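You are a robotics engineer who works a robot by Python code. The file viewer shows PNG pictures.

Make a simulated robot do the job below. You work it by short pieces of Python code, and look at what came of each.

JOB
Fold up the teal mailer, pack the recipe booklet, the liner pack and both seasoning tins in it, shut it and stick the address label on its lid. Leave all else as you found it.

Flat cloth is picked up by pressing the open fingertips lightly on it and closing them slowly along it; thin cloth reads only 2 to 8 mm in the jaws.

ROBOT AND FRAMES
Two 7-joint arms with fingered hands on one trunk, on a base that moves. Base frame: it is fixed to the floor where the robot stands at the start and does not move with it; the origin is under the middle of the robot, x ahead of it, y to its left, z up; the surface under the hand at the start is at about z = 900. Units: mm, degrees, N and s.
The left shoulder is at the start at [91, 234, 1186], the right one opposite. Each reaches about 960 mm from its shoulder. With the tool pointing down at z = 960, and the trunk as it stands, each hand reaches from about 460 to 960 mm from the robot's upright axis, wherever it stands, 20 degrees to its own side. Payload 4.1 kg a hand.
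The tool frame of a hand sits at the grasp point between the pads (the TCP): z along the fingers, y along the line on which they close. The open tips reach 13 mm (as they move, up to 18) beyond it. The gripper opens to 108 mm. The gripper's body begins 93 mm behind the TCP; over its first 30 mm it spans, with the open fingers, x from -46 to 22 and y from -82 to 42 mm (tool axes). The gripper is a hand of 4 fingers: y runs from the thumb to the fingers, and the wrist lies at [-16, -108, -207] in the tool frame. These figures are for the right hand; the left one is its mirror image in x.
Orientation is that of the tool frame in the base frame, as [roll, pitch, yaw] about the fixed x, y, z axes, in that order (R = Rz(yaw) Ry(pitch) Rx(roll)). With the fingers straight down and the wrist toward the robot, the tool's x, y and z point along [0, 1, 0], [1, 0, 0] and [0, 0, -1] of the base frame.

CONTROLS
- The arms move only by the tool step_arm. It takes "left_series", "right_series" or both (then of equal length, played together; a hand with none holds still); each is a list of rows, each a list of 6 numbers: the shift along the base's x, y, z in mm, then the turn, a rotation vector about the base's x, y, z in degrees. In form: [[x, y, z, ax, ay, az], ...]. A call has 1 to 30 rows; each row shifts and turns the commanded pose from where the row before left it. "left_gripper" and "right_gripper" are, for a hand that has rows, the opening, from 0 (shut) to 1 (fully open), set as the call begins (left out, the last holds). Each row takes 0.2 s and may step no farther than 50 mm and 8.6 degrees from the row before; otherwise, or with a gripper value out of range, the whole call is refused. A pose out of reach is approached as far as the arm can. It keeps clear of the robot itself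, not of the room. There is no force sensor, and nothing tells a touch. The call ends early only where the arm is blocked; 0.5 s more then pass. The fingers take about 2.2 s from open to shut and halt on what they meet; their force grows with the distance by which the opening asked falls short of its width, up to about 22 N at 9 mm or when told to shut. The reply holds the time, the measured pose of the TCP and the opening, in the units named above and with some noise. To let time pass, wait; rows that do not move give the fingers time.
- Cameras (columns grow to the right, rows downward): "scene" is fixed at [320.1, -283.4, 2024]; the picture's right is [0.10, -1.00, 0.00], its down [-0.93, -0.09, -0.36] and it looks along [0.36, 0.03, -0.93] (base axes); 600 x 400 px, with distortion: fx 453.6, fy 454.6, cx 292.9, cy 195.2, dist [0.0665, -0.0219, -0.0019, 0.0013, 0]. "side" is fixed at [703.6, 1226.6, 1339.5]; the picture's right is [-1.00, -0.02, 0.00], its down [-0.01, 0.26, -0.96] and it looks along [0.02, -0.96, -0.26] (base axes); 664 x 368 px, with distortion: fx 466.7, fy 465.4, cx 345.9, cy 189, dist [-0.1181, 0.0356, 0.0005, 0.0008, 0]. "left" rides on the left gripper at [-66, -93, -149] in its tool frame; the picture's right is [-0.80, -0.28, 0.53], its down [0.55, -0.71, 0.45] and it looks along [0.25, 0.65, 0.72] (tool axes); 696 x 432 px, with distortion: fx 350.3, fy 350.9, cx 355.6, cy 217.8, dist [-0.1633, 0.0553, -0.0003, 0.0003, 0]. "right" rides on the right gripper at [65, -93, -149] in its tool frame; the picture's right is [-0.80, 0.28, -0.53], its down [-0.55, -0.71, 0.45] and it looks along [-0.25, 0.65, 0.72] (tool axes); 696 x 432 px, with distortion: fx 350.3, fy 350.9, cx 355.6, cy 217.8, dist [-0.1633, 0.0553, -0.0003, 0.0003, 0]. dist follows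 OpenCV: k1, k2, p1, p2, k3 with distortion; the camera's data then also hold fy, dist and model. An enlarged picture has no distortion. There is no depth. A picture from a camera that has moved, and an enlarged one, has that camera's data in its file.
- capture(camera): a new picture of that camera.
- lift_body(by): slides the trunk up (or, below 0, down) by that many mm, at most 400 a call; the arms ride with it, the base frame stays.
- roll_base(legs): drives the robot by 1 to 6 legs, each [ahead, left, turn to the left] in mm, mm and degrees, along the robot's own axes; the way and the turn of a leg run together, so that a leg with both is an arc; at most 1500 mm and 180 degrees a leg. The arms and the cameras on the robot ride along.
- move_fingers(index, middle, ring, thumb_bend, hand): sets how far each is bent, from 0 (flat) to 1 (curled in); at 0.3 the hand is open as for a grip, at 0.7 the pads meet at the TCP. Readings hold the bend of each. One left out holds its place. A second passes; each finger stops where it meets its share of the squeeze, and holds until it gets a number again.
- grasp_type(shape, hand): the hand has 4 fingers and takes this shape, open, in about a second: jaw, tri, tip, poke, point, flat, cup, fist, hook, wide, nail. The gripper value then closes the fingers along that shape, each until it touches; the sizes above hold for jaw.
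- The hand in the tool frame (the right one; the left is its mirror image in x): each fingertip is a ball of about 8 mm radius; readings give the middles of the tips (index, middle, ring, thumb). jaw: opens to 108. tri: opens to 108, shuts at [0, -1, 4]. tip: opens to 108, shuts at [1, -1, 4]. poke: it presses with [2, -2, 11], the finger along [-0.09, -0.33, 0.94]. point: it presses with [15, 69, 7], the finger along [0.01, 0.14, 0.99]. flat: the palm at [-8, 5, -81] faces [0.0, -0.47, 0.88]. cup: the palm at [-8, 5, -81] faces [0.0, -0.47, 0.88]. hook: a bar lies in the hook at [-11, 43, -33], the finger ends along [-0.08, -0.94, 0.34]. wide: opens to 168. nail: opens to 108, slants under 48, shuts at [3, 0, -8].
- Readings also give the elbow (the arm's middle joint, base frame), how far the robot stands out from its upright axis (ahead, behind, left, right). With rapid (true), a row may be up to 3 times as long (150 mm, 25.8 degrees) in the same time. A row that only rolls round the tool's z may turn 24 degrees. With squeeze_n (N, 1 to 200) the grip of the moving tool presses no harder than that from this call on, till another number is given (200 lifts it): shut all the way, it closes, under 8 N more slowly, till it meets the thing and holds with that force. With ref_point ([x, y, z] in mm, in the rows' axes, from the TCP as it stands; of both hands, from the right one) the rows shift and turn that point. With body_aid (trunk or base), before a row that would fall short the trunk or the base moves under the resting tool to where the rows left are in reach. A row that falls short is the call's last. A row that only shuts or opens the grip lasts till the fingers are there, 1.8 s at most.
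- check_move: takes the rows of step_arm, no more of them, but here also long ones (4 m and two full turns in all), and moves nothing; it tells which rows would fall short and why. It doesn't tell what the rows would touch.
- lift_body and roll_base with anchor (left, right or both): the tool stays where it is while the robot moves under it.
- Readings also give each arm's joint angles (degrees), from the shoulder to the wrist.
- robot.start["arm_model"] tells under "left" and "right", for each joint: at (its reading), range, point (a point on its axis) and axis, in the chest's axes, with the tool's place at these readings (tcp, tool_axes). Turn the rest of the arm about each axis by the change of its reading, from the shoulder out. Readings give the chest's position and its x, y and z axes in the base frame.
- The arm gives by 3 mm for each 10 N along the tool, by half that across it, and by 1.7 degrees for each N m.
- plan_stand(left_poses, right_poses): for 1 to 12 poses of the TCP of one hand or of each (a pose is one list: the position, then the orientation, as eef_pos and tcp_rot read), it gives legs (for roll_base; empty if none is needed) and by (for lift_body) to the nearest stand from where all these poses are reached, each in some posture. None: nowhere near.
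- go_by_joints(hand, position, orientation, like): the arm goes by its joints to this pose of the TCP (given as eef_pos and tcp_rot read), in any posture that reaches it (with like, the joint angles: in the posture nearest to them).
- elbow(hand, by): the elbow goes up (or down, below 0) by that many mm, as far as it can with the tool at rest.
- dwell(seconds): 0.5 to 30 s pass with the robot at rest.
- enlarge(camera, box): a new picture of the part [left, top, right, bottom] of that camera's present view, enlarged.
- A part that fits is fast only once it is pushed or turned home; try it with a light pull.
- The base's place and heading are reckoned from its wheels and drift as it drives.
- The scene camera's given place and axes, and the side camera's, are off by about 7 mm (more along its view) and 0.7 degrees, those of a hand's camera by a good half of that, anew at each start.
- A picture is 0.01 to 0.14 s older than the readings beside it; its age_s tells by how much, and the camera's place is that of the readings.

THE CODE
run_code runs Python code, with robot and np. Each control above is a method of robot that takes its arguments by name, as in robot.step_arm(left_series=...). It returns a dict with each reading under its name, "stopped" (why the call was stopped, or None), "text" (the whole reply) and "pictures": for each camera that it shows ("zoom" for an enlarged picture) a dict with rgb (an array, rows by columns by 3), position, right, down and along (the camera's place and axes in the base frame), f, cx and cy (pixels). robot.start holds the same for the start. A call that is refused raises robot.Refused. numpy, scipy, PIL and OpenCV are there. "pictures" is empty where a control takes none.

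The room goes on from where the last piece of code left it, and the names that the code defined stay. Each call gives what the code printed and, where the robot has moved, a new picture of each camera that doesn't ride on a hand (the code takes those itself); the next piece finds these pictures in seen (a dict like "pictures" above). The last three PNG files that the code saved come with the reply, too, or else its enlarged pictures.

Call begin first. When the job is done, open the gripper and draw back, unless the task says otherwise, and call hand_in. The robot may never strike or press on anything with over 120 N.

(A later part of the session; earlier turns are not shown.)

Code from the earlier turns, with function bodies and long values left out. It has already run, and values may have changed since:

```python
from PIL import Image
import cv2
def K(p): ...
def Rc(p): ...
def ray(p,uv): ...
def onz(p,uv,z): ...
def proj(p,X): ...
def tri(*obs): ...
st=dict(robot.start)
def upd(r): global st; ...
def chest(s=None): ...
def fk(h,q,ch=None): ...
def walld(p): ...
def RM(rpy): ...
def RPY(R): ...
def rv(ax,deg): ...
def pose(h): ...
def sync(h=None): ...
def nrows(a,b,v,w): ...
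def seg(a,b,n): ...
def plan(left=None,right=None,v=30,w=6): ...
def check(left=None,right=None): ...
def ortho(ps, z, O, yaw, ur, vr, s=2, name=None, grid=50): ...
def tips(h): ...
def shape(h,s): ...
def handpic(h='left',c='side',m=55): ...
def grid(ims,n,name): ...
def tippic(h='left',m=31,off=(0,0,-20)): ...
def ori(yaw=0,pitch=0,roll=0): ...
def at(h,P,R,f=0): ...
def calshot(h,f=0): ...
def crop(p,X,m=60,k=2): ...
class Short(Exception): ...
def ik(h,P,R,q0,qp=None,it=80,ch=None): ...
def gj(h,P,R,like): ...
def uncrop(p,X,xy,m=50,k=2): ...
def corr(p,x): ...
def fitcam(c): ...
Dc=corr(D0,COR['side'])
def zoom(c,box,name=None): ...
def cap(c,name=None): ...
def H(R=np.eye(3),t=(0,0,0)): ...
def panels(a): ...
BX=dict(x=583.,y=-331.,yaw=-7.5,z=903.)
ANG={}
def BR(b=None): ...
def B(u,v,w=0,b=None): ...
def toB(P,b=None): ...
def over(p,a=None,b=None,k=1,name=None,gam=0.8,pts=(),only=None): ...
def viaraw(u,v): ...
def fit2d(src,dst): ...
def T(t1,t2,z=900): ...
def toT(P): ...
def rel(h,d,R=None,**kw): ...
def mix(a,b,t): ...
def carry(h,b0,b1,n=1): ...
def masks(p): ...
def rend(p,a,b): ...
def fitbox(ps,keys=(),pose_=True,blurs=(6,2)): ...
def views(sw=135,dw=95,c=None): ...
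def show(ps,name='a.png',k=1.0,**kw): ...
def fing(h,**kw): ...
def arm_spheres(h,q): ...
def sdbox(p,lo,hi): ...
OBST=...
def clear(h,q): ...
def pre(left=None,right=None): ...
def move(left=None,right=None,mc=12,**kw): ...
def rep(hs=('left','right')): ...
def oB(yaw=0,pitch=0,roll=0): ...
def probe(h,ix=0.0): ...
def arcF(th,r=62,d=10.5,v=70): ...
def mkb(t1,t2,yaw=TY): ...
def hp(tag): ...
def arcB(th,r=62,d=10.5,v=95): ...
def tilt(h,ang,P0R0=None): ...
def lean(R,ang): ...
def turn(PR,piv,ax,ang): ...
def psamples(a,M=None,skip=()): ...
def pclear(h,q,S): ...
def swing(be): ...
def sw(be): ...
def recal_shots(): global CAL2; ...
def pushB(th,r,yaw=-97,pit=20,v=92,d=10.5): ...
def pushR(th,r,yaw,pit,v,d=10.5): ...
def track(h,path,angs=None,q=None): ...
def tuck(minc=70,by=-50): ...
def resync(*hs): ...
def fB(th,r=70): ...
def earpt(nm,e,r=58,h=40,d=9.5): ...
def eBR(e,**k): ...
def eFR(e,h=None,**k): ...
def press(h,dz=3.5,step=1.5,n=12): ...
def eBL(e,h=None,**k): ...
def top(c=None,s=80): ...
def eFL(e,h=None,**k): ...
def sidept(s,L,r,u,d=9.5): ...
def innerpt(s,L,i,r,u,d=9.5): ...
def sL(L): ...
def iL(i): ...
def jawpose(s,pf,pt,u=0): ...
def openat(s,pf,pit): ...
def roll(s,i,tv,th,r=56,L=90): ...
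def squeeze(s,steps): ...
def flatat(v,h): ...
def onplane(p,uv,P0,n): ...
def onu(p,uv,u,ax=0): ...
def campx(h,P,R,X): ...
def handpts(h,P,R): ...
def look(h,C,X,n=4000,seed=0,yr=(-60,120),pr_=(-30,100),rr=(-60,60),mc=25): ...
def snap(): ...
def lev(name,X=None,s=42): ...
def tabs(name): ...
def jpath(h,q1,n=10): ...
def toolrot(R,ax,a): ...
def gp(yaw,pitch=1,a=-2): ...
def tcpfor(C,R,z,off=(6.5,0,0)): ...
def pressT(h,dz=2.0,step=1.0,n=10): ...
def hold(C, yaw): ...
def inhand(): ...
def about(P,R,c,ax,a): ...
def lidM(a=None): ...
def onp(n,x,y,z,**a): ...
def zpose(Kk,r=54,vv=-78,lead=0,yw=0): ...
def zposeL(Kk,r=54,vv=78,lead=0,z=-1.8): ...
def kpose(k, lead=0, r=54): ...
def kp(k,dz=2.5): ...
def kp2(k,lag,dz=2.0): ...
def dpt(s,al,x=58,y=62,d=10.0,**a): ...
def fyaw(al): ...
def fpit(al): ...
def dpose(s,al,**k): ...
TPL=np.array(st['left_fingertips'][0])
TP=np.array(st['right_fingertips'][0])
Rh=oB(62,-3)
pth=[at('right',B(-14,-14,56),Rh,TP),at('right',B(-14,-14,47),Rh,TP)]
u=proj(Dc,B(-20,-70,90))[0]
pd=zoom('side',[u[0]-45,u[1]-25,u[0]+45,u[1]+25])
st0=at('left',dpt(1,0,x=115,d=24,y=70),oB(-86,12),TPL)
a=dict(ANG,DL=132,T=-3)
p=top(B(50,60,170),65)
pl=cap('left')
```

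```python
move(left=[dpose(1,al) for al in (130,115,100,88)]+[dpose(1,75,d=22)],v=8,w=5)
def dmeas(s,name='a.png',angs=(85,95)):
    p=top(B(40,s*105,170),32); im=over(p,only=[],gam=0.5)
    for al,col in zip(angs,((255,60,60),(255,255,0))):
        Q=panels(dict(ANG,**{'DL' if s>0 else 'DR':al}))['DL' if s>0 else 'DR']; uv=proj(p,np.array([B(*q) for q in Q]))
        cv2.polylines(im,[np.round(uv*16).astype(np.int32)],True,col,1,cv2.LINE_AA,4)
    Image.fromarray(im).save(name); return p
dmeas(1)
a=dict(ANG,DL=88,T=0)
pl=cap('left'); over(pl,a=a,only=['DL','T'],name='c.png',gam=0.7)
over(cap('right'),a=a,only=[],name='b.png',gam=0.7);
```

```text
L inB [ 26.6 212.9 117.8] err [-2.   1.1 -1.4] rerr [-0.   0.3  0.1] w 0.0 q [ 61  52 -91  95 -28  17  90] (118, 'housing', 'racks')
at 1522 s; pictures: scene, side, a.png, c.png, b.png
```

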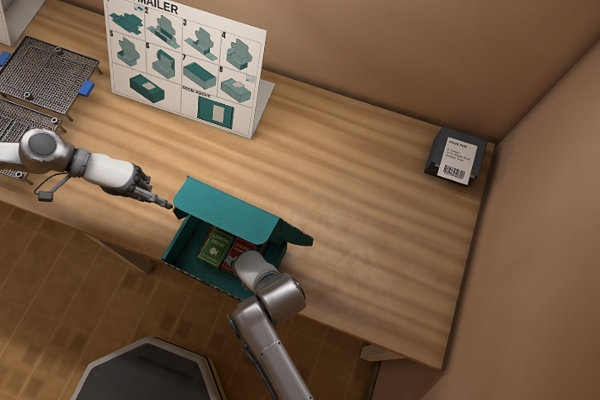

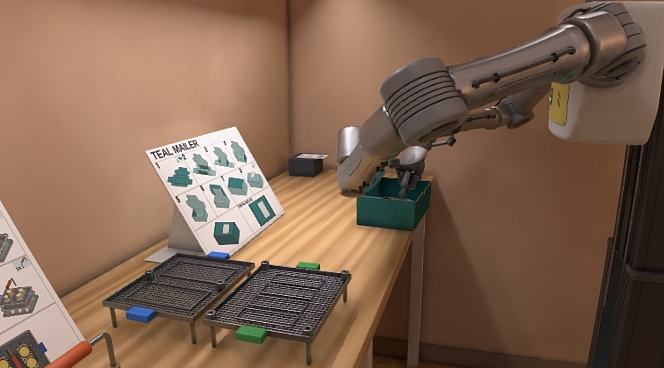

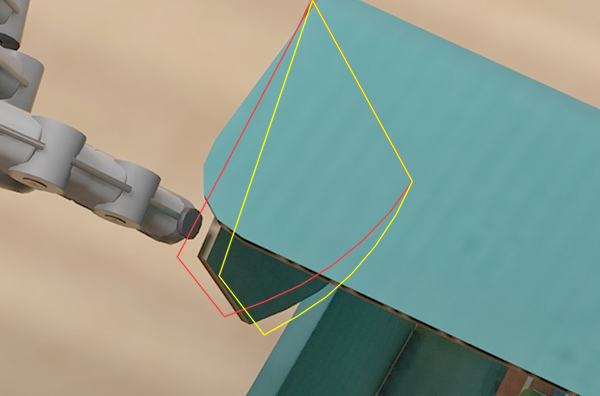

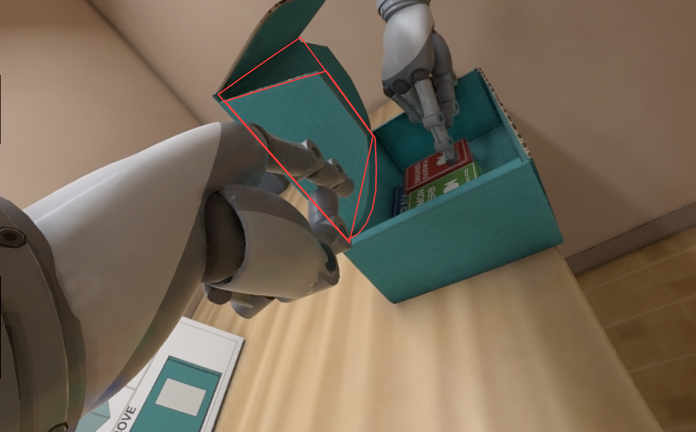

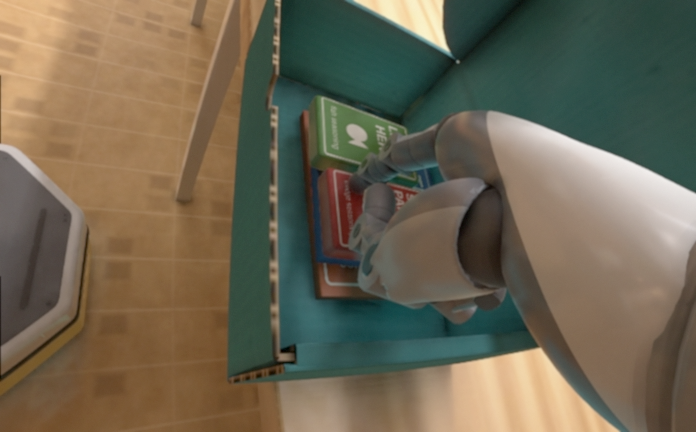

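```python
ANG.update(DL=91)
rel('right',[0,0,16],quiet=True,tol=16)
st0=at('right',dpt(-1,0,x=115,d=24,y=70),oB(86,12),TP)
pathR=[at('right',B(-35,-45,100),Rh,TP),at('right',B(-45,-130,125),oB(65,5),TP),at('right',B(20,-215,140),oB(80,10),TP),st0,dpose(-1,0,d=24)]
track('right',pathR+[dpose(-1,al) for al in(0,45,90,115,142)],angs=[{}]*6+[{'DR':al} for al in(45,90,115,135)])
Rl=oB(-50,-3)
pathL=[at('left',B(-20,170,150),oB(-55,22),TPL),at('left',B(-45,110,140),oB(-48,10),TPL),at('left',B(-35,30,110),Rl,TPL),at('left',B(-14,16,60),Rl,TPL),at('left',B(-14,16,47),Rl,TPL)]
track('left',pathL)
```

```text
0 [ 11  71 -32 132  66 -55  -6] 0.0 (86, 'elbow', 'rwall') (41, 'palm', 'K')
1 [ -1  84 -20 126  96 -40 -36] 0.0 (59, 'elbow', 'rwall') (93, 'palm', 'DR')
2 [ 16  74 -17  91 119 -71 -73] 0.0 (80, 'elbow', 'rwall') (92, 'palm', 'DR')
3 [ 38  62 -23  63 115 -88 -84] 0.0 (60, 'wrist', 'rwall') (101, 'palm', 'DR')
4 [ 35  61 -25  73 114 -82 -77] 0.0 (116, 'wrist', 'rwall') (48, 'palm', 'DR')
5 [ 33  62 -24  77 114 -80 -76] 0.0 (117, 'wrist', 'rwall') (43, 'palm', 'DR')
6 [ 23  66 -20  88 118 -74 -73] 0.0 (102, 'elbow', 'rwall') (59, 'palm', 'DR')
7 [  7  67 -13 102 122 -55 -69] 0.0 (90, 'elbow', 'rwall') (80, 'palm', 'DR')
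8 [ -3  64 -10 111 121 -37 -66] 0.0 (97, 'elbow', 'rwall') (86, 'palm', 'K')
9 [ -8  59 -12 117 116 -19 -64] 0.0 (114, 'elbow', 'rwall') (79, 'palm', 'K')
0 [  62   60 -102  119  -31  -20  100] 0.0 (129, 'housing', 'racks') (133, 'palm', 'DL')
1 [  81   46 -118  130   -6  -45  100] 0.0 (210, 'palm', 'table') (85, 'palm', 'DL')
2 [  94   28 -120  121   21  -41   98] 0.0 (193, 'palm', 'table') (18, 'palm', 'DL')
3 [  89   24 -120  111   19  -38   97] 0.0 (143, 'palm', 'table') (12, 'palm', 'DL')
4 [  87   23 -121  110   18  -38   97] 0.0 (130, 'palm', 'table') (12, 'palm', 'DL')
at 1523 s; pictures: scene, side
```

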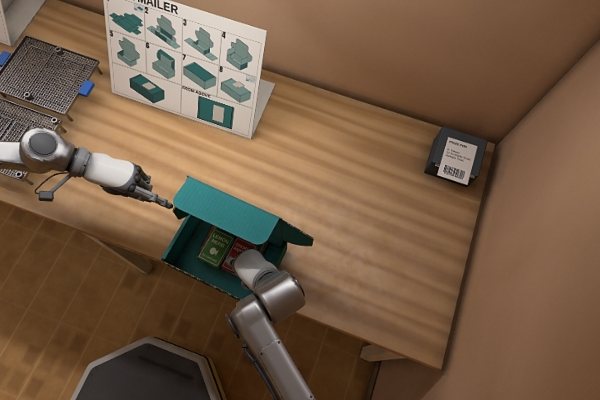

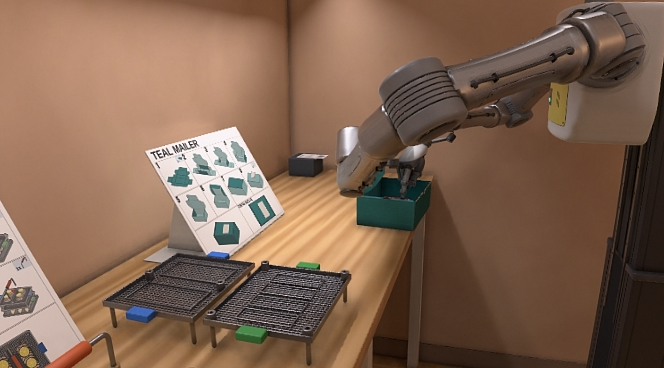

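```python
move(right=pathR,v=16)
Rl=oB(-42,-6)
pathL=[at('left',B(-20,175,150),oB(-55,22),TPL),at('left',B(-50,110,140),oB(-45,8),TPL),at('left',B(-40,25,110),Rl,TPL),at('left',B(-22,15,62),Rl,TPL),at('left',B(-20,15,47),Rl,TPL)]
track('left',pathL)
move(left=pathL,v=14)
press('left',dz=5,step=1.5,n=12)
print(toB(tips('left')),toB(tips('right')))
v=views(); over(v[0],name='a.png',only=['L','R','F','T','DR','DL'])
```

```text
R inB [ 114.5 -234.2  131.1] err [0.4 1.2 0. ] rerr [ 0.1  0.2 -0. ] w 0.0 q [ 34  61 -23  75 113 -82 -76] (117, 'wrist', 'rwall')
0 [  61   61 -101  119  -31  -19  100] 0.0 (127, 'housing', 'racks') (137, 'palm', 'DL')
1 [  81   45 -118  132   -2  -50  101] 0.0 (212, 'palm', 'table') (88, 'palm', 'DL')
2 [  94   26 -116  123   29  -50  101] 0.0 (196, 'palm', 'table') (31, 'palm', 'DL')
3 [  89   22 -118  114   26  -47   99] 0.0 (148, 'palm', 'table') (23, 'palm', 'DL')
4 [  87   21 -118  112   25  -47   99] 0.0 (133, 'palm', 'table') (22, 'palm', 'DL')
L inB [-62.2  72.4  54.1] err [-2.2  1.5 -0.7] rerr [ 0.1 -0.3  0.2] w 0.0 q [  87   22 -118  114   24  -48  100] (134, 'palm', 'table')
press 7 5.8 [ 43.  109.7 116.8  74.2]
[[-20.1  15.2  43. ]
 [-55.6  81.7 109.7]
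 [-46.5  95.8 116.8]
 [-40.9  38.9  74.2]] [[ 103.8 -167.   145.1]
 [ 123.3 -254.1  189.7]
 [ 139.7 -261.3  195.1]
 [ 105.4 -206.3  166.9]]
at 1539 s; pictures: scene, side, a.png
```

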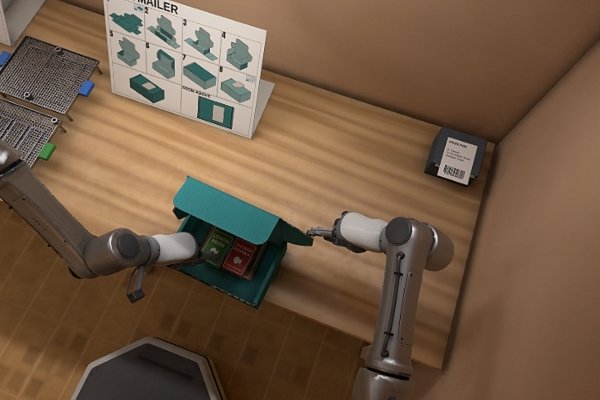

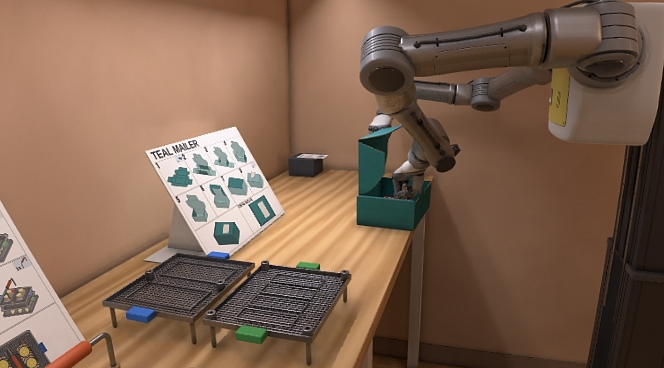

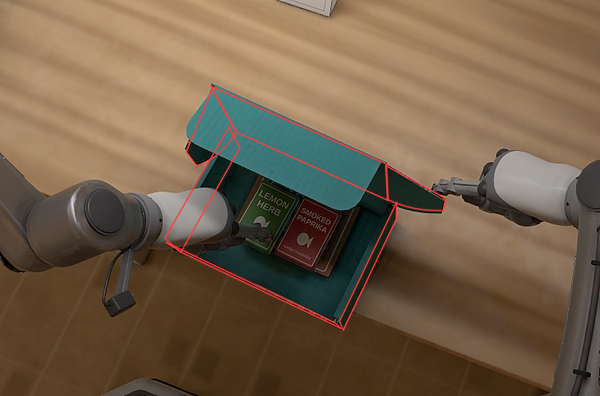

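```python
move(right=[dpose(-1,al) for al in (0,15,30,45,60,75,90)],v=7,w=4)
print(toB(tips('right'))[0],toB(dpt(-1,90)))
move(right=[dpose(-1,al) for al in (100,112,124,134,141)],v=6,w=4)
print(toB(tips('right'))[0],toB(dpt(-1,141)))
a=dict(ANG,DR=133,T=-1.5)
over(cap('right'),a=a,only=['DR','T'],name='b.png',gam=0.7)
move(right=[dpose(-1,al) for al in (130,115,100,88)]+[dpose(-1,75,d=24)],v=8,w=5)
dmeas(-1)
over(cap('left'),a=dict(ANG,DR=90),only=['DR','T'],name='c.png',gam=0.7);
```

```text
R inB [  16.2 -184.1  114.9] err [0.6 0.5 0. ] rerr [-0.1  0.2  0.2] w 0.0 q [  6  66 -11 103 120 -56 -67] (91, 'elbow', 'rwall')
[  20.3 -120.9  143.6] [  21.  -121.   143.5]
R inB [  10.1 -118.9   99.5] err [0.1 0.6 1.4] rerr [ 0.2 -0.2 -0. ] w 103.7 q [ -9  57 -11 118 113 -20 -62] (118, 'elbow', 'rwall')
[ 32.1 -71.5 145.4] [ 33.5 -71.7 143.7]
R inB [  28.4 -212.   117.3] err [ 0.9  2.5 -1.4] rerr [ 0.3 -0.3  0.1] w 0.0 q [ 11  67 -13  96 122 -63 -71] (90, 'elbow', 'rwall')
at 1551 s; pictures: scene, side, b.png, a.png, c.png
```

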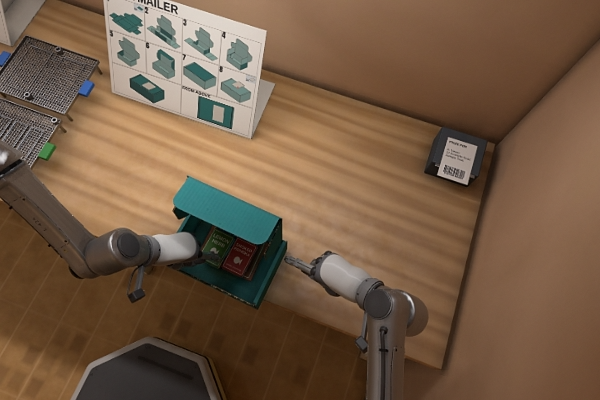

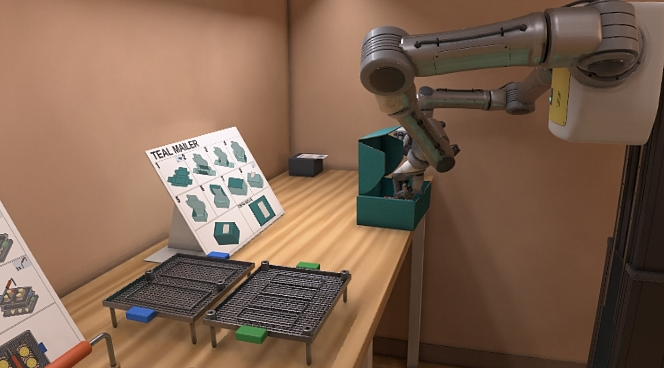

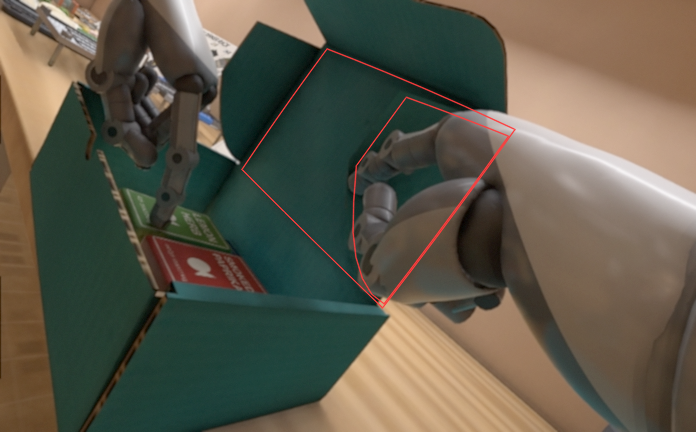

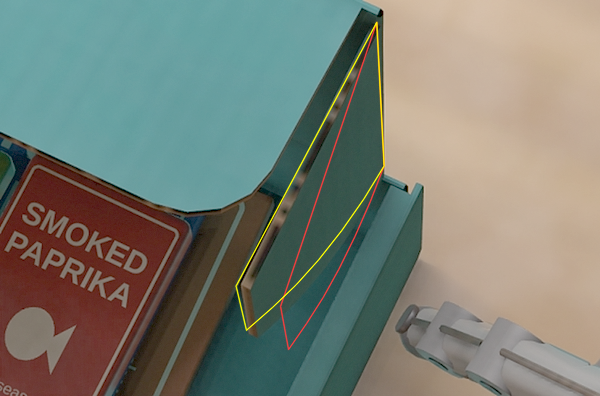

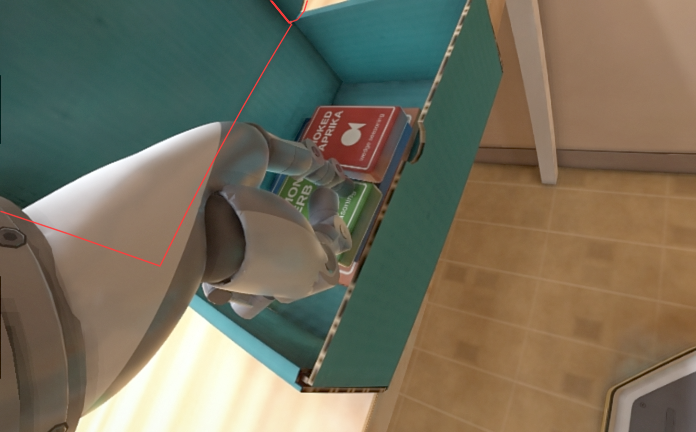

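```python
import inspect
ANG.update(DR=94)
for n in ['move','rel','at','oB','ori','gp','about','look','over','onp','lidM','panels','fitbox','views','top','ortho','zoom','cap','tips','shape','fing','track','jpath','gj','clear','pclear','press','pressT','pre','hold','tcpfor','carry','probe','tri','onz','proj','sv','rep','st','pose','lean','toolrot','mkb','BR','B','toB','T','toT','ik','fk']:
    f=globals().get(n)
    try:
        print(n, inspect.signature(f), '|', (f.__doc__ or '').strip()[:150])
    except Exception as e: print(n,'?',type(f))
print(BX, ANG)
```

```text
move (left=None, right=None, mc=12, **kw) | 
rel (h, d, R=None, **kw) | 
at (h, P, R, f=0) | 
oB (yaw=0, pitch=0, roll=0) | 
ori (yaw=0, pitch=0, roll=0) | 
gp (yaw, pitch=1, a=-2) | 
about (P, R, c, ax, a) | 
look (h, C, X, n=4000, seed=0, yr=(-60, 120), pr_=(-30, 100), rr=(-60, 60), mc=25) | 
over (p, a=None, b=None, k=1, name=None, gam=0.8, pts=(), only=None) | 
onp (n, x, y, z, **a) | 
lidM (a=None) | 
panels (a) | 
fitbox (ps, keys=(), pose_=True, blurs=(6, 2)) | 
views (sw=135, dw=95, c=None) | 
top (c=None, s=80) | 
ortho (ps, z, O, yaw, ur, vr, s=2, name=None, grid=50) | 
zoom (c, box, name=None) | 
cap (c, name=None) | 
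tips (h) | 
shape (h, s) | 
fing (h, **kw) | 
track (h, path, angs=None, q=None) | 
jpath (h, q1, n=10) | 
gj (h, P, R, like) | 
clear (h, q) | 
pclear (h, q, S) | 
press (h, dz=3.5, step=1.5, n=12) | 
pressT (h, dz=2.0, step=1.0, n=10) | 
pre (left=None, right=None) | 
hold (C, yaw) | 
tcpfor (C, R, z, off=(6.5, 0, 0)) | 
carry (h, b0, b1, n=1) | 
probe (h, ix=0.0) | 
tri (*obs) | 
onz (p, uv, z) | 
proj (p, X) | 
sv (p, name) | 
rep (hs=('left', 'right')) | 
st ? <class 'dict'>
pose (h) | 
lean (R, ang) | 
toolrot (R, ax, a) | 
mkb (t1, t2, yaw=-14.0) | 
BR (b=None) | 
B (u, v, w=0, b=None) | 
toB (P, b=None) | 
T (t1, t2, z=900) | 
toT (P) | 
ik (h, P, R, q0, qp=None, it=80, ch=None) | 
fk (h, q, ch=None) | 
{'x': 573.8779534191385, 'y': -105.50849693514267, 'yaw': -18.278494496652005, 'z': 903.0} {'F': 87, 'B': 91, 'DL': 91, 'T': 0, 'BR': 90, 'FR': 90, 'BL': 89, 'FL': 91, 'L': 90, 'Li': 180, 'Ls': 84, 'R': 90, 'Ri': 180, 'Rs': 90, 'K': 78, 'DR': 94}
at 1551 s; pictures: none, as the robot has not moved
```

```python
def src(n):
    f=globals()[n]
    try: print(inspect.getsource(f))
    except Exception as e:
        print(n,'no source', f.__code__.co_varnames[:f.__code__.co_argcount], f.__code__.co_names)
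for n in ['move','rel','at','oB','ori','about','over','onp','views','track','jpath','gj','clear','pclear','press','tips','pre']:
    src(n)
rep()
v=views()
```

```text
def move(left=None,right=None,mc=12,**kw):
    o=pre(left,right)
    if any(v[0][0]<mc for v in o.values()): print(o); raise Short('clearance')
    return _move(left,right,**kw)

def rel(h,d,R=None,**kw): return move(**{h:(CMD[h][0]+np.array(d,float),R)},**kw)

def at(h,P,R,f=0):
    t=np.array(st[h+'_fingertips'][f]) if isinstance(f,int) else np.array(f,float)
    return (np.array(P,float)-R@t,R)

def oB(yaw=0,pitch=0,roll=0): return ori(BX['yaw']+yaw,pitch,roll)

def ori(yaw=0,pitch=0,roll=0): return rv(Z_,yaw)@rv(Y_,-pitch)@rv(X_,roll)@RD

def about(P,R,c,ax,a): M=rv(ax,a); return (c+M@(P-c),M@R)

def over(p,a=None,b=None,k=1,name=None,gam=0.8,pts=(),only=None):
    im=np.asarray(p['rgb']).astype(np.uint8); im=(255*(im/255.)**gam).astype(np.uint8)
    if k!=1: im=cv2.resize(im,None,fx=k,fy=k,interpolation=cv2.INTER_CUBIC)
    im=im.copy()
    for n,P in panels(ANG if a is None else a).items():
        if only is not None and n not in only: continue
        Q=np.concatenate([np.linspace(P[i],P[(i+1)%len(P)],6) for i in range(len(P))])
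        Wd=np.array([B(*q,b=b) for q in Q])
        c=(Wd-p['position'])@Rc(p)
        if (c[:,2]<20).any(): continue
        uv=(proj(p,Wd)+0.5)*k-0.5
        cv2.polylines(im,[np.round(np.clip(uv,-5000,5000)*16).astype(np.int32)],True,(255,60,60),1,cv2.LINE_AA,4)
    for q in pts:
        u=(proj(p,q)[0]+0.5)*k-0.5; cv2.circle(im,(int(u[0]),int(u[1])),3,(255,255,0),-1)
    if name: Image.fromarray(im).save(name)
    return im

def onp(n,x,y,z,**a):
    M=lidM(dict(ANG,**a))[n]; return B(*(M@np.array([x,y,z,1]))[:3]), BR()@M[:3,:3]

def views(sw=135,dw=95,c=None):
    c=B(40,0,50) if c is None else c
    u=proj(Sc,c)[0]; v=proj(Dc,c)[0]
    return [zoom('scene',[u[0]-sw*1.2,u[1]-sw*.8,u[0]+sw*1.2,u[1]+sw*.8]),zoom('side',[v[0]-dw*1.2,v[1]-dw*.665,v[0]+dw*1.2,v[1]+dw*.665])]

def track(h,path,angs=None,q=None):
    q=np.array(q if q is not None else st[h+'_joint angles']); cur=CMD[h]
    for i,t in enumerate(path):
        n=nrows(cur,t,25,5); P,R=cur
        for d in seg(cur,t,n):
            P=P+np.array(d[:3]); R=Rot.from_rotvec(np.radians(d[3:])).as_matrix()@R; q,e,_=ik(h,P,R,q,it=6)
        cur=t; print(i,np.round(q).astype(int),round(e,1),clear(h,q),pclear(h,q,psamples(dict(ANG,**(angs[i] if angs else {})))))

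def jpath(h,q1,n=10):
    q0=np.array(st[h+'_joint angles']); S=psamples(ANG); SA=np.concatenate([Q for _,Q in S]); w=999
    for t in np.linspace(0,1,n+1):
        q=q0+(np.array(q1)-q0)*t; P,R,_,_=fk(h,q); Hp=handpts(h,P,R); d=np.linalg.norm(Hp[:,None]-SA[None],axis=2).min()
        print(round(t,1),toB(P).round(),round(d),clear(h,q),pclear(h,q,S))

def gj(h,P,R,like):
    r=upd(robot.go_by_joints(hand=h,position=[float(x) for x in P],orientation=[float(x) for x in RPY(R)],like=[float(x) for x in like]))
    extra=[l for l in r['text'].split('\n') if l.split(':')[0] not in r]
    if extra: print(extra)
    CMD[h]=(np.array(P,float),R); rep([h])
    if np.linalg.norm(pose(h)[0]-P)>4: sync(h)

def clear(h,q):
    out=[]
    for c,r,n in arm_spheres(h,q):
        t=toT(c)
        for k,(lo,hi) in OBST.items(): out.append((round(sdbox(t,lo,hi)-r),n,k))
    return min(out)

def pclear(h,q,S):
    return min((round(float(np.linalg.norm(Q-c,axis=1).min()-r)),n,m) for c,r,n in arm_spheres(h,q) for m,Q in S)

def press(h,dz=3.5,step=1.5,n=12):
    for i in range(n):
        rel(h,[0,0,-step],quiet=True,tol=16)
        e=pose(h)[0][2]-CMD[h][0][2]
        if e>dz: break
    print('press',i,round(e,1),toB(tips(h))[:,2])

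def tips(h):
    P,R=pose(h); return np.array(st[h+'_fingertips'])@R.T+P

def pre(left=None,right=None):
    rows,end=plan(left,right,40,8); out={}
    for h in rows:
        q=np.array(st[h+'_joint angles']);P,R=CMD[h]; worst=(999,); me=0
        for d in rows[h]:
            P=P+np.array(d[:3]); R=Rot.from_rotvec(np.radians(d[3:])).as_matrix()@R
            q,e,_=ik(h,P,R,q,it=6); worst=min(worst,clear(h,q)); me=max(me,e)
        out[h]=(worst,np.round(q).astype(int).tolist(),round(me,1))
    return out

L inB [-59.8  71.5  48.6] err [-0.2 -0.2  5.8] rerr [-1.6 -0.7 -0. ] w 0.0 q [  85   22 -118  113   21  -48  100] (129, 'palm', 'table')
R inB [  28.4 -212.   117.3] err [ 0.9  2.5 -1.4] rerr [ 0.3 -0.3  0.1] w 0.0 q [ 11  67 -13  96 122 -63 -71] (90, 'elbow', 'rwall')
at 1551 s; pictures: 2685_zoom.png, 2686_zoom.png
```

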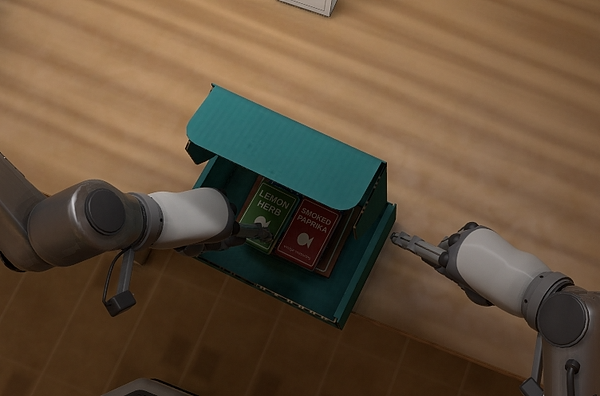

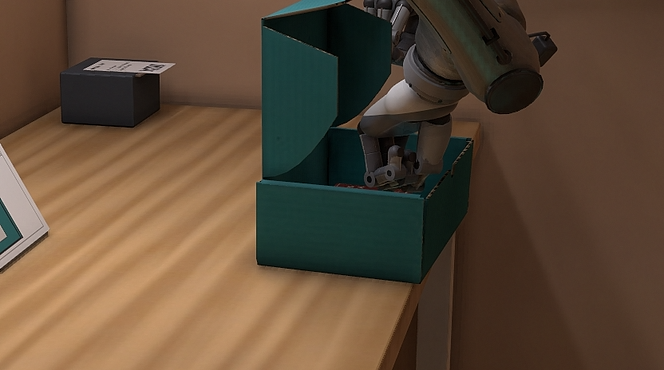

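```python
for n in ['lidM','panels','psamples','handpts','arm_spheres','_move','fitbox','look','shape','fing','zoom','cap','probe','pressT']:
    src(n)
print(OBST)
over(v[0],name='a.png',only=['T','K','DL','DR','F','L','R','B']); over(v[1],name='b.png',only=['T','K','DL','DR','F','L','R','B'])
```

```text
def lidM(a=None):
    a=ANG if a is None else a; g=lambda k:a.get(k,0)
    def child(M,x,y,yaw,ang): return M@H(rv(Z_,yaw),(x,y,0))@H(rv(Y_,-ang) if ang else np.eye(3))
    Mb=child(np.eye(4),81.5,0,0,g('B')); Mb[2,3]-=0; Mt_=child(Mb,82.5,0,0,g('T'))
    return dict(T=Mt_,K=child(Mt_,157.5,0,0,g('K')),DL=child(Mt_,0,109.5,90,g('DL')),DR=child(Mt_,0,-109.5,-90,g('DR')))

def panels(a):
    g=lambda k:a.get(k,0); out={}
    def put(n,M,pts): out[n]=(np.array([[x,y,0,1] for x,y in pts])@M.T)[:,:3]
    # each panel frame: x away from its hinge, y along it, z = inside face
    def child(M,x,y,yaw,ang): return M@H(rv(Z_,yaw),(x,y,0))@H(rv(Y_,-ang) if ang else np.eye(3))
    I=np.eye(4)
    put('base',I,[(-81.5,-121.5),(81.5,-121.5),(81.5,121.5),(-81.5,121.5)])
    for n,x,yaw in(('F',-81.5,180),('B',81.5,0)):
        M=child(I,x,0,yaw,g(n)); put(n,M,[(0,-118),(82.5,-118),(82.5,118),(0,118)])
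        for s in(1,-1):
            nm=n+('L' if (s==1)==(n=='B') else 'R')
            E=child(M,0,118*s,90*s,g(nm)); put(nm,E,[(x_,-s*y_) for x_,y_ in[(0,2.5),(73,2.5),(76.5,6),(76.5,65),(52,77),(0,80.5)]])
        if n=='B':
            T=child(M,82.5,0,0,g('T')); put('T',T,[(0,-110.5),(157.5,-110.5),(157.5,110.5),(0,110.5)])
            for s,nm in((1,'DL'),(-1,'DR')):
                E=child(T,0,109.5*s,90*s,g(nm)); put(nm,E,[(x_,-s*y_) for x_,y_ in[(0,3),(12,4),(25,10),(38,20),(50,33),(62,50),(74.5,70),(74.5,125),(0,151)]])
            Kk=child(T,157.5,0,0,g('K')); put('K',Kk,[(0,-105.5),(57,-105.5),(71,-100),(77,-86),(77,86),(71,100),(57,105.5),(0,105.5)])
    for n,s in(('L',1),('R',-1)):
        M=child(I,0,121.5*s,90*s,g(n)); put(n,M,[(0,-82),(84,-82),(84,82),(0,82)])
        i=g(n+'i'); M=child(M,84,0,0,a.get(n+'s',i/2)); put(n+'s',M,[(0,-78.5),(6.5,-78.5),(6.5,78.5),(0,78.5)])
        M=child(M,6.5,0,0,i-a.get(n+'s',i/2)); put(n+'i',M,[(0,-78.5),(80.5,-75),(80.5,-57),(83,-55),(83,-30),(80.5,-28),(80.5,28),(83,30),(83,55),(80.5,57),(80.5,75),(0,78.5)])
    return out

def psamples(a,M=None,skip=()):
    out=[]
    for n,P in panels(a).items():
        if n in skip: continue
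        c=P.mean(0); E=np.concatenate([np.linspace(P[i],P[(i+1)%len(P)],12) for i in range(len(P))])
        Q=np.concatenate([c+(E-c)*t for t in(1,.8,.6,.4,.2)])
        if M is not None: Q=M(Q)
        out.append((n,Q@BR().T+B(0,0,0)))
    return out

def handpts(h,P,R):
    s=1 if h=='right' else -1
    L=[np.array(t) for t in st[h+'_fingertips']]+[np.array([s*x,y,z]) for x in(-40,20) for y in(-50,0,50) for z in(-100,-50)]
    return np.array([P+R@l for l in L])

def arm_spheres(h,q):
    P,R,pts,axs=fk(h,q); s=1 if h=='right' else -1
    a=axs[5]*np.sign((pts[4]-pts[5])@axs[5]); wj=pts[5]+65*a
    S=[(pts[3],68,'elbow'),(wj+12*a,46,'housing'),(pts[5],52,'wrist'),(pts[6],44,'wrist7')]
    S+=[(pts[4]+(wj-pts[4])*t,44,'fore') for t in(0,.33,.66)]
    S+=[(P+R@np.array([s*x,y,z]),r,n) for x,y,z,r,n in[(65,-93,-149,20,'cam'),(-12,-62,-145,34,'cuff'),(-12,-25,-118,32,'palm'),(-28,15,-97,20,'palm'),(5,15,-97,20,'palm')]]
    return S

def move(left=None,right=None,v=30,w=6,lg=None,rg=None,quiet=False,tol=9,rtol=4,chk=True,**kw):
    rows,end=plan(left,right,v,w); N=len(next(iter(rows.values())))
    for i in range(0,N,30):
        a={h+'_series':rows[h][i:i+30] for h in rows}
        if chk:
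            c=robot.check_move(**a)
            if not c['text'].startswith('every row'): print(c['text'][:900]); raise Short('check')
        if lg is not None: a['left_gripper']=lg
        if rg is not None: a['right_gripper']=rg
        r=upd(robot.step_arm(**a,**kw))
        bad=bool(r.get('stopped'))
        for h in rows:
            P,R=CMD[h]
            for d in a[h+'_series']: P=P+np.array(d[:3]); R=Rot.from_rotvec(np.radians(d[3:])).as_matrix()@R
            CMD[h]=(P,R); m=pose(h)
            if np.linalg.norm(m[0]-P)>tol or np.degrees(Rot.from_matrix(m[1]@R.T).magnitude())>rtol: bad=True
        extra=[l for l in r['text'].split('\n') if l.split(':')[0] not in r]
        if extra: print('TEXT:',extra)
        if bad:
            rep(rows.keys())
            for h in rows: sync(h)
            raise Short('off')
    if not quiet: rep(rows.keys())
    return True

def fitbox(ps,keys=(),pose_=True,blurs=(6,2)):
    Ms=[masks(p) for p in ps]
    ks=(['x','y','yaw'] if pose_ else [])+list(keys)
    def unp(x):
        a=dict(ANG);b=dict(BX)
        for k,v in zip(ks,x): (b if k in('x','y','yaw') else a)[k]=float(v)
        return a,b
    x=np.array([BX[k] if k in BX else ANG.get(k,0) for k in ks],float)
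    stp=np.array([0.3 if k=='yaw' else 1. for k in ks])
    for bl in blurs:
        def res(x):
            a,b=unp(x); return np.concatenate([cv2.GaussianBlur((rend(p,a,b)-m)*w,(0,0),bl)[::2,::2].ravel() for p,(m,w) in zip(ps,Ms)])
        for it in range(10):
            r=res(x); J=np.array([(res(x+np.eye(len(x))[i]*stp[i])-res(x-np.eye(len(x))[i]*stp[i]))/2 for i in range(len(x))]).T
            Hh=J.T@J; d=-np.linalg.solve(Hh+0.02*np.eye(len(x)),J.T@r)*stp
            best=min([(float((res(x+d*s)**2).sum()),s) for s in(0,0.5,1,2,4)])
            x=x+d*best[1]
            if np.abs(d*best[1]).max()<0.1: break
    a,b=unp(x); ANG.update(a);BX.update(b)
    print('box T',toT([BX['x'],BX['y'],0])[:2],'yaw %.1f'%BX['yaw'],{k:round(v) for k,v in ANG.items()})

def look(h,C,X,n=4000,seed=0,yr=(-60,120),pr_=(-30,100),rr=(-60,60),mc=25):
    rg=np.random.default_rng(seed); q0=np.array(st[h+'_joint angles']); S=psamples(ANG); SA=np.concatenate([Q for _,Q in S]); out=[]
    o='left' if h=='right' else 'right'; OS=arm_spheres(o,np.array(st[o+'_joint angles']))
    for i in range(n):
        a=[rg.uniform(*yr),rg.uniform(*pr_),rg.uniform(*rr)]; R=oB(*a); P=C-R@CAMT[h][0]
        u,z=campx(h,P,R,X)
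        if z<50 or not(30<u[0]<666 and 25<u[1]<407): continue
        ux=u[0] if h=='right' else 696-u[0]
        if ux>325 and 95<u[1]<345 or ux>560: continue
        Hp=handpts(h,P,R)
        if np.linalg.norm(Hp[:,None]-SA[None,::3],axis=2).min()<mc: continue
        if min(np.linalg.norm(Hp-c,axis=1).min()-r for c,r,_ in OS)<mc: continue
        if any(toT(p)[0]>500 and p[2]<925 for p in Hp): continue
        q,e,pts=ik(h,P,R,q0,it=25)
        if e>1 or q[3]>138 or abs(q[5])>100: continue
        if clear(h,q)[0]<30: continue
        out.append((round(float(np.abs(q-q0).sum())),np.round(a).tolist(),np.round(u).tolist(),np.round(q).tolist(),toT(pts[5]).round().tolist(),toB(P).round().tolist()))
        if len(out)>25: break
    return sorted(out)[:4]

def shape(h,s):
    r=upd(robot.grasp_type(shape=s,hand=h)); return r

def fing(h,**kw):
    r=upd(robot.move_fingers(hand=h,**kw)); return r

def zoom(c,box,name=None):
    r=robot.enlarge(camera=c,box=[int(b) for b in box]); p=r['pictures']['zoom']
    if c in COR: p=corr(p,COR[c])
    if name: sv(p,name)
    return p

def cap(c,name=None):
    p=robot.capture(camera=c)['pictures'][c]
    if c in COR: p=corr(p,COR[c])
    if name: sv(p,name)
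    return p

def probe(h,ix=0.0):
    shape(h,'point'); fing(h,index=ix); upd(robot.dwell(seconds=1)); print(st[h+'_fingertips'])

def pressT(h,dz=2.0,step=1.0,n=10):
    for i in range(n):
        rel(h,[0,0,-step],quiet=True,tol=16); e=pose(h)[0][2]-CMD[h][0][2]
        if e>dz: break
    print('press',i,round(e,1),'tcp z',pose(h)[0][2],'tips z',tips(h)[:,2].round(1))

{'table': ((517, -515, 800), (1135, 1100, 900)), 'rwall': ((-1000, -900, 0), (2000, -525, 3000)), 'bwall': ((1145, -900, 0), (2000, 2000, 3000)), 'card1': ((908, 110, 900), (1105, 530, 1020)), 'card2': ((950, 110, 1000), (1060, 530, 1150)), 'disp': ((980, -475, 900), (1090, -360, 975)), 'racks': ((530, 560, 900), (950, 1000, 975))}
at 1551 s; pictures: a.png, b.png
```

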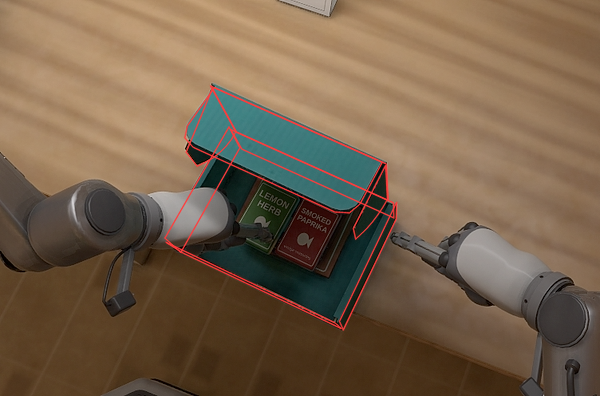

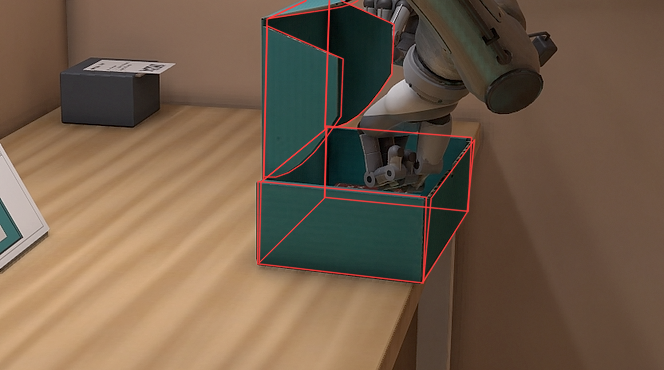

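```python
rel('left',[0,0,16],tol=16)
TPL=np.array([-15.6,67.9,0.7]); TP=np.array([14.7,68.5,0.4])
print(st['left_fingertips'], st['right_fingertips'])
p1=at('left',B(-40,25,110),oB(-42,-6),TPL); p2=at('left',B(-120,60,135),oB(-35,15),TPL); p3=at('left',B(-125,0,60),oB(-25,38),TPL); p4=at('left',B(-105,0,25),oB(-25,38),TPL); p5=at('left',B(-45,0,25),oB(-25,38),TPL)
track('left',[p1,p2,p3,p4,p5])
```

```text
L inB [-60.5  72.   57.9] err [-0.7  0.5 -0.9] rerr [-0.1 -0.2  0.1] w 103.8 q [  87   22 -117  114   25  -49   99] (139, 'palm', 'table')
[[-14.2, 63.9, 0.9], [10.8, -7.8, -60.7], [27.4, -11.0, -67.7], [-11.1, 34.3, -28.3]] [[15.5, 67.8, -0.3], [-10.3, -6.8, -61.0], [-27.2, -11.5, -67.6], [10.8, 33.8, -28.9]]
0 [  93   26 -115  123   29  -50  100] 0.0 (196, 'palm', 'table') (31, 'palm', 'DL')
1 [  75   26 -123  137  -11  -84  115] 0.0 (213, 'palm', 'table') (133, 'palm', 'F')
2 [  57    7 -130  106  -33 -100  124] 0.0 (146, 'palm', 'table') (95, 'palm', 'F')
3 [  56    7 -131   98  -33  -95  128] 0.0 (109, 'palm', 'table') (74, 'palm', 'F')
4 [  60    9 -129   94  -31  -87  131] 0.0 (66, 'palm', 'table') (14, 'palm', 'F')
at 1551 s; pictures: scene, side
```

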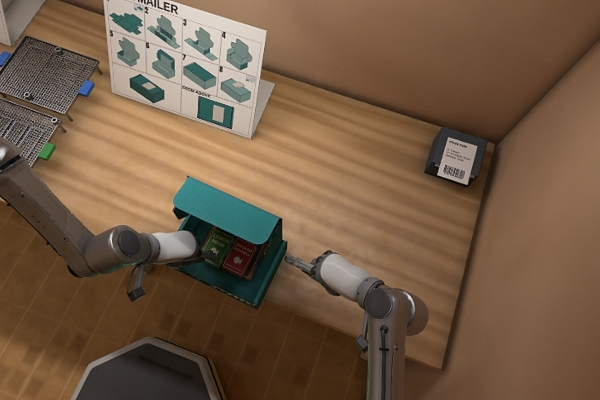

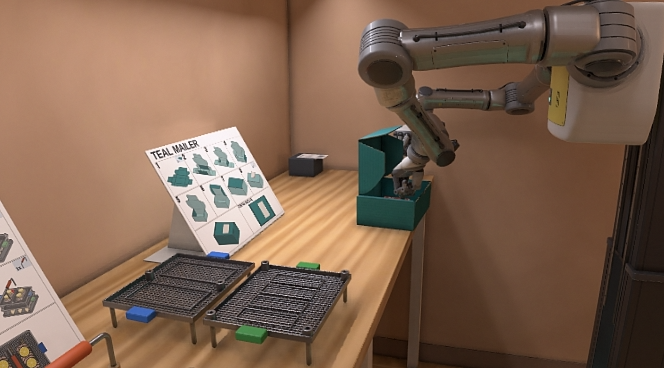

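```python
RL=oB(-35,35)
p2=at('left',B(-120,60,135),oB(-40,12),TPL); p3=at('left',B(-125,0,70),RL,TPL); p4=at('left',B(-105,0,25),RL,TPL); p5=at('left',B(-45,0,25),RL,TPL)
track('left',[p1,p2,p3,p4,p5])
for p in(p1,p2,p3,p4): move(left=p,quiet=True)
rep(); print(toB(tips('left')).round(1))
v=views(); over(v[0],name='a.png',only=['T','K','F','L','R','B'],pts=[tips('left')[0]]); over(v[1],name='b.png',only=['T','K','F','L','R','B'],pts=[tips('left')[0]])
```

```text
0 [  93   26 -115  123   29  -50  100] 0.0 (196, 'palm', 'table') (31, 'palm', 'DL')
1 [  77   30 -122  138   -8  -76  111] 0.0 (214, 'palm', 'table') (132, 'palm', 'F')
2 [  59   15 -127  111  -38  -86  119] 0.0 (144, 'palm', 'table') (83, 'palm', 'F')
3 [  57   14 -128  101  -39  -81  125] 0.0 (98, 'palm', 'table') (56, 'palm', 'F')
4 [  61   15 -126   96  -38  -73  129] 0.0 (63, 'palm', 'table') (-4, 'palm', 'F')
L inB [-143.2   47.2  -14.5] err [-0.5  2.5 -1.1] rerr [0.1 0.2 0.5] w 103.8 q [  55   15 -127  102  -41  -80  123] (101, 'palm', 'table')
R inB [  29.2 -213.5  116.9] err [ 1.1  0.8 -1.8] rerr [ 0.2 -0.3 -0. ] w 0.0 q [ 11  67 -13  96 122 -63 -71] (91, 'elbow', 'rwall')
[[-106.2    3.7   23.5]
 [-170.9   79.4   30.9]
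 [-166.9   96.8   34.8]
 [-139.5   31.3   28.3]]
at 1556 s; pictures: scene, side, a.png, b.png
```

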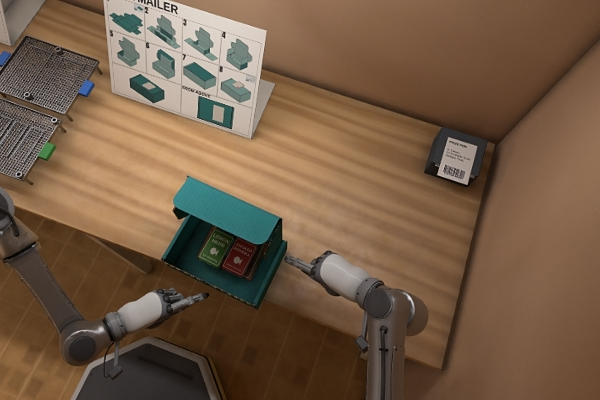

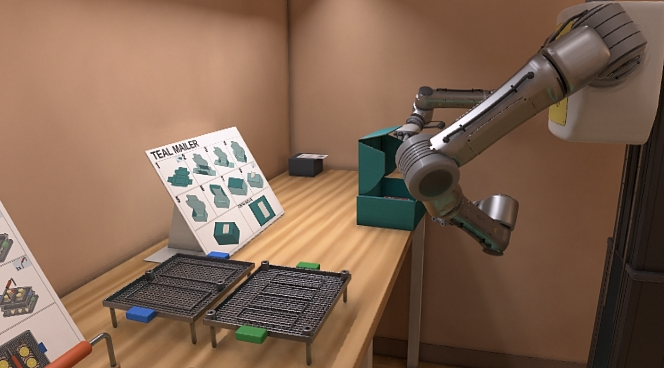

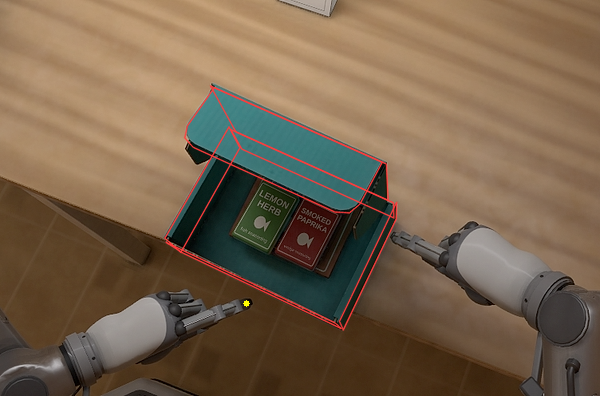

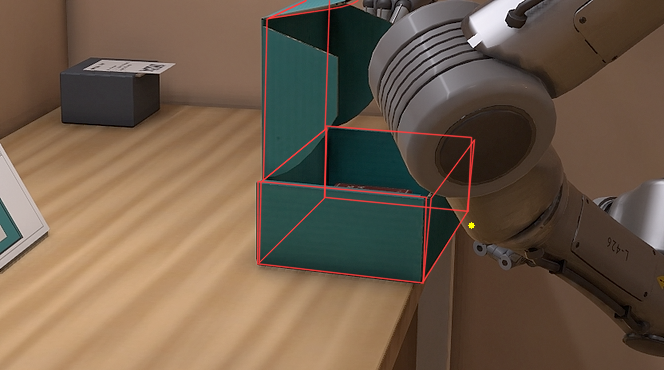

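```python
print(st['left_fingertips'][0])
move(left=at('left',B(-73,-2,24),RL,TPL),v=4)
print(toB(tips('left')).round(1)[0])
v=views(); b0=dict(BX); fitbox(v); print(toB([BX['x'],BX['y'],903],b=b0))
over(v[0],name='a.png',only=['T','K','F','L','R','B'],pts=[tips('left')[0]]); over(v[1],name='b.png',only=['T','K','F','L','R','B'],pts=[tips('left')[0]])
```

```text
[-14.9, 66.9, 0.3]
L inB [-112.7   44.1  -15.1] err [-2.2  2.  -0.7] rerr [0.  0.3 0.3] w 103.8 q [  57   16 -125   99  -40  -76  125] (79, 'palm', 'table')
[-75.8   0.6  22.9]
box T [602.8  37.1] yaw -15.6 {'F': 87, 'B': 91, 'DL': 91, 'T': 0, 'BR': 90, 'FR': 90, 'BL': 89, 'FL': 91, 'L': 90, 'Li': 180, 'Ls': 84, 'R': 90, 'Ri': 180, 'Rs': 90, 'K': 78, 'DR': 94}
[20.3  2.2  0. ]
at 1559 s; pictures: scene, side, a.png, b.png
```

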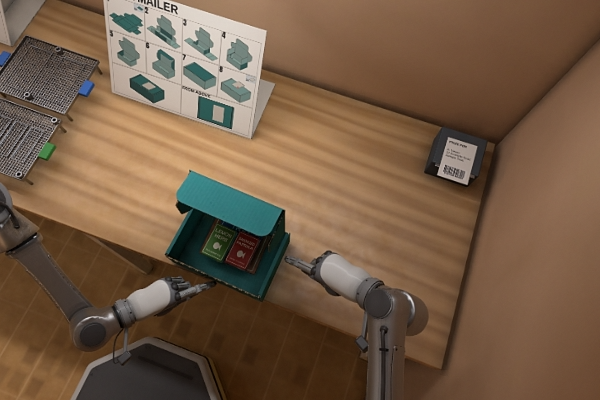

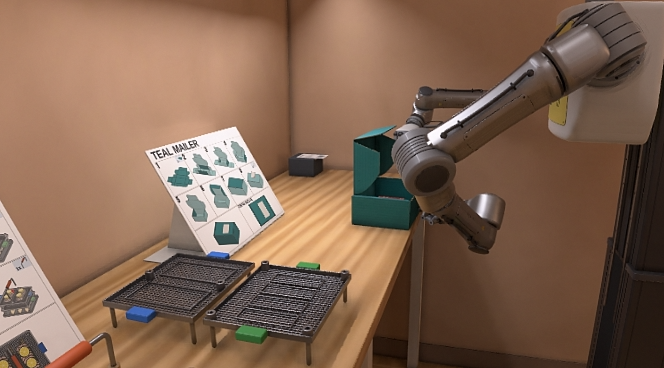

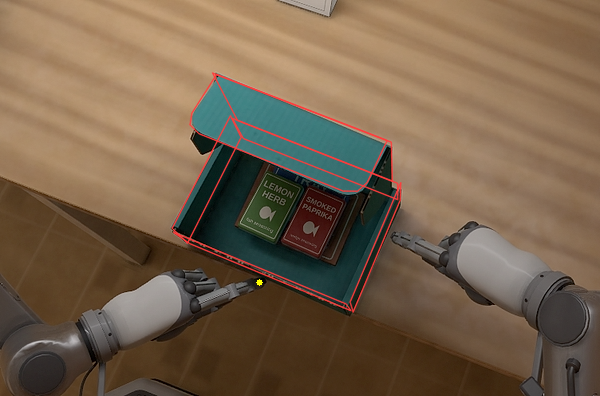

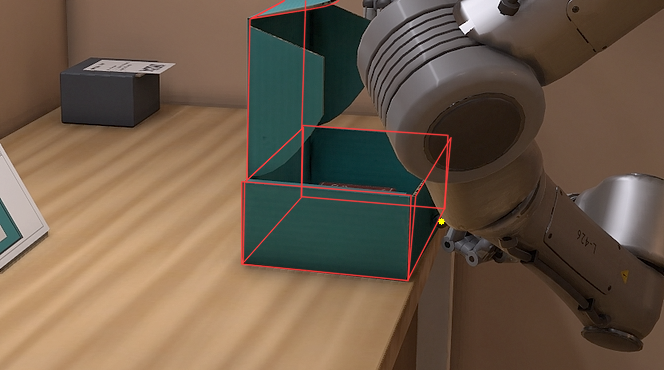

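```python
rel('left',BR()@np.array([25,0,0.]),v=4)
print(toB(tips('left')).round(1)[0])
BX['x'],BX['y']=B(25,0)[:2]
v=views(); fitbox(v[:1]); print(toB(tips('left')).round(1)[0])
over(v[0],name='a.png',only=['T','K','F','L','R','B'],pts=[tips('left')[0]]); over(v[1],name='b.png',only=['T','K','F','L','R','B'],pts=[tips('left')[0]])
```

```text
L inB [-104.6   48.2  -15.5] err [-0.9  1.7 -1.1] rerr [0.  0.3 0.3] w 0.1 q [  58   16 -124   97  -40  -73  126] (66, 'palm', 'table')
[-69.1   2.   20.9]
box T [625.4  35.6] yaw -17.4 {'F': 87, 'B': 91, 'DL': 91, 'T': 0, 'BR': 90, 'FR': 90, 'BL': 89, 'FL': 91, 'L': 90, 'Li': 180, 'Ls': 84, 'R': 90, 'Ri': 180, 'Rs': 90, 'K': 78, 'DR': 94}
[-91.8   0.   20.9]
at 1560 s; pictures: scene, side, a.png, b.png
```

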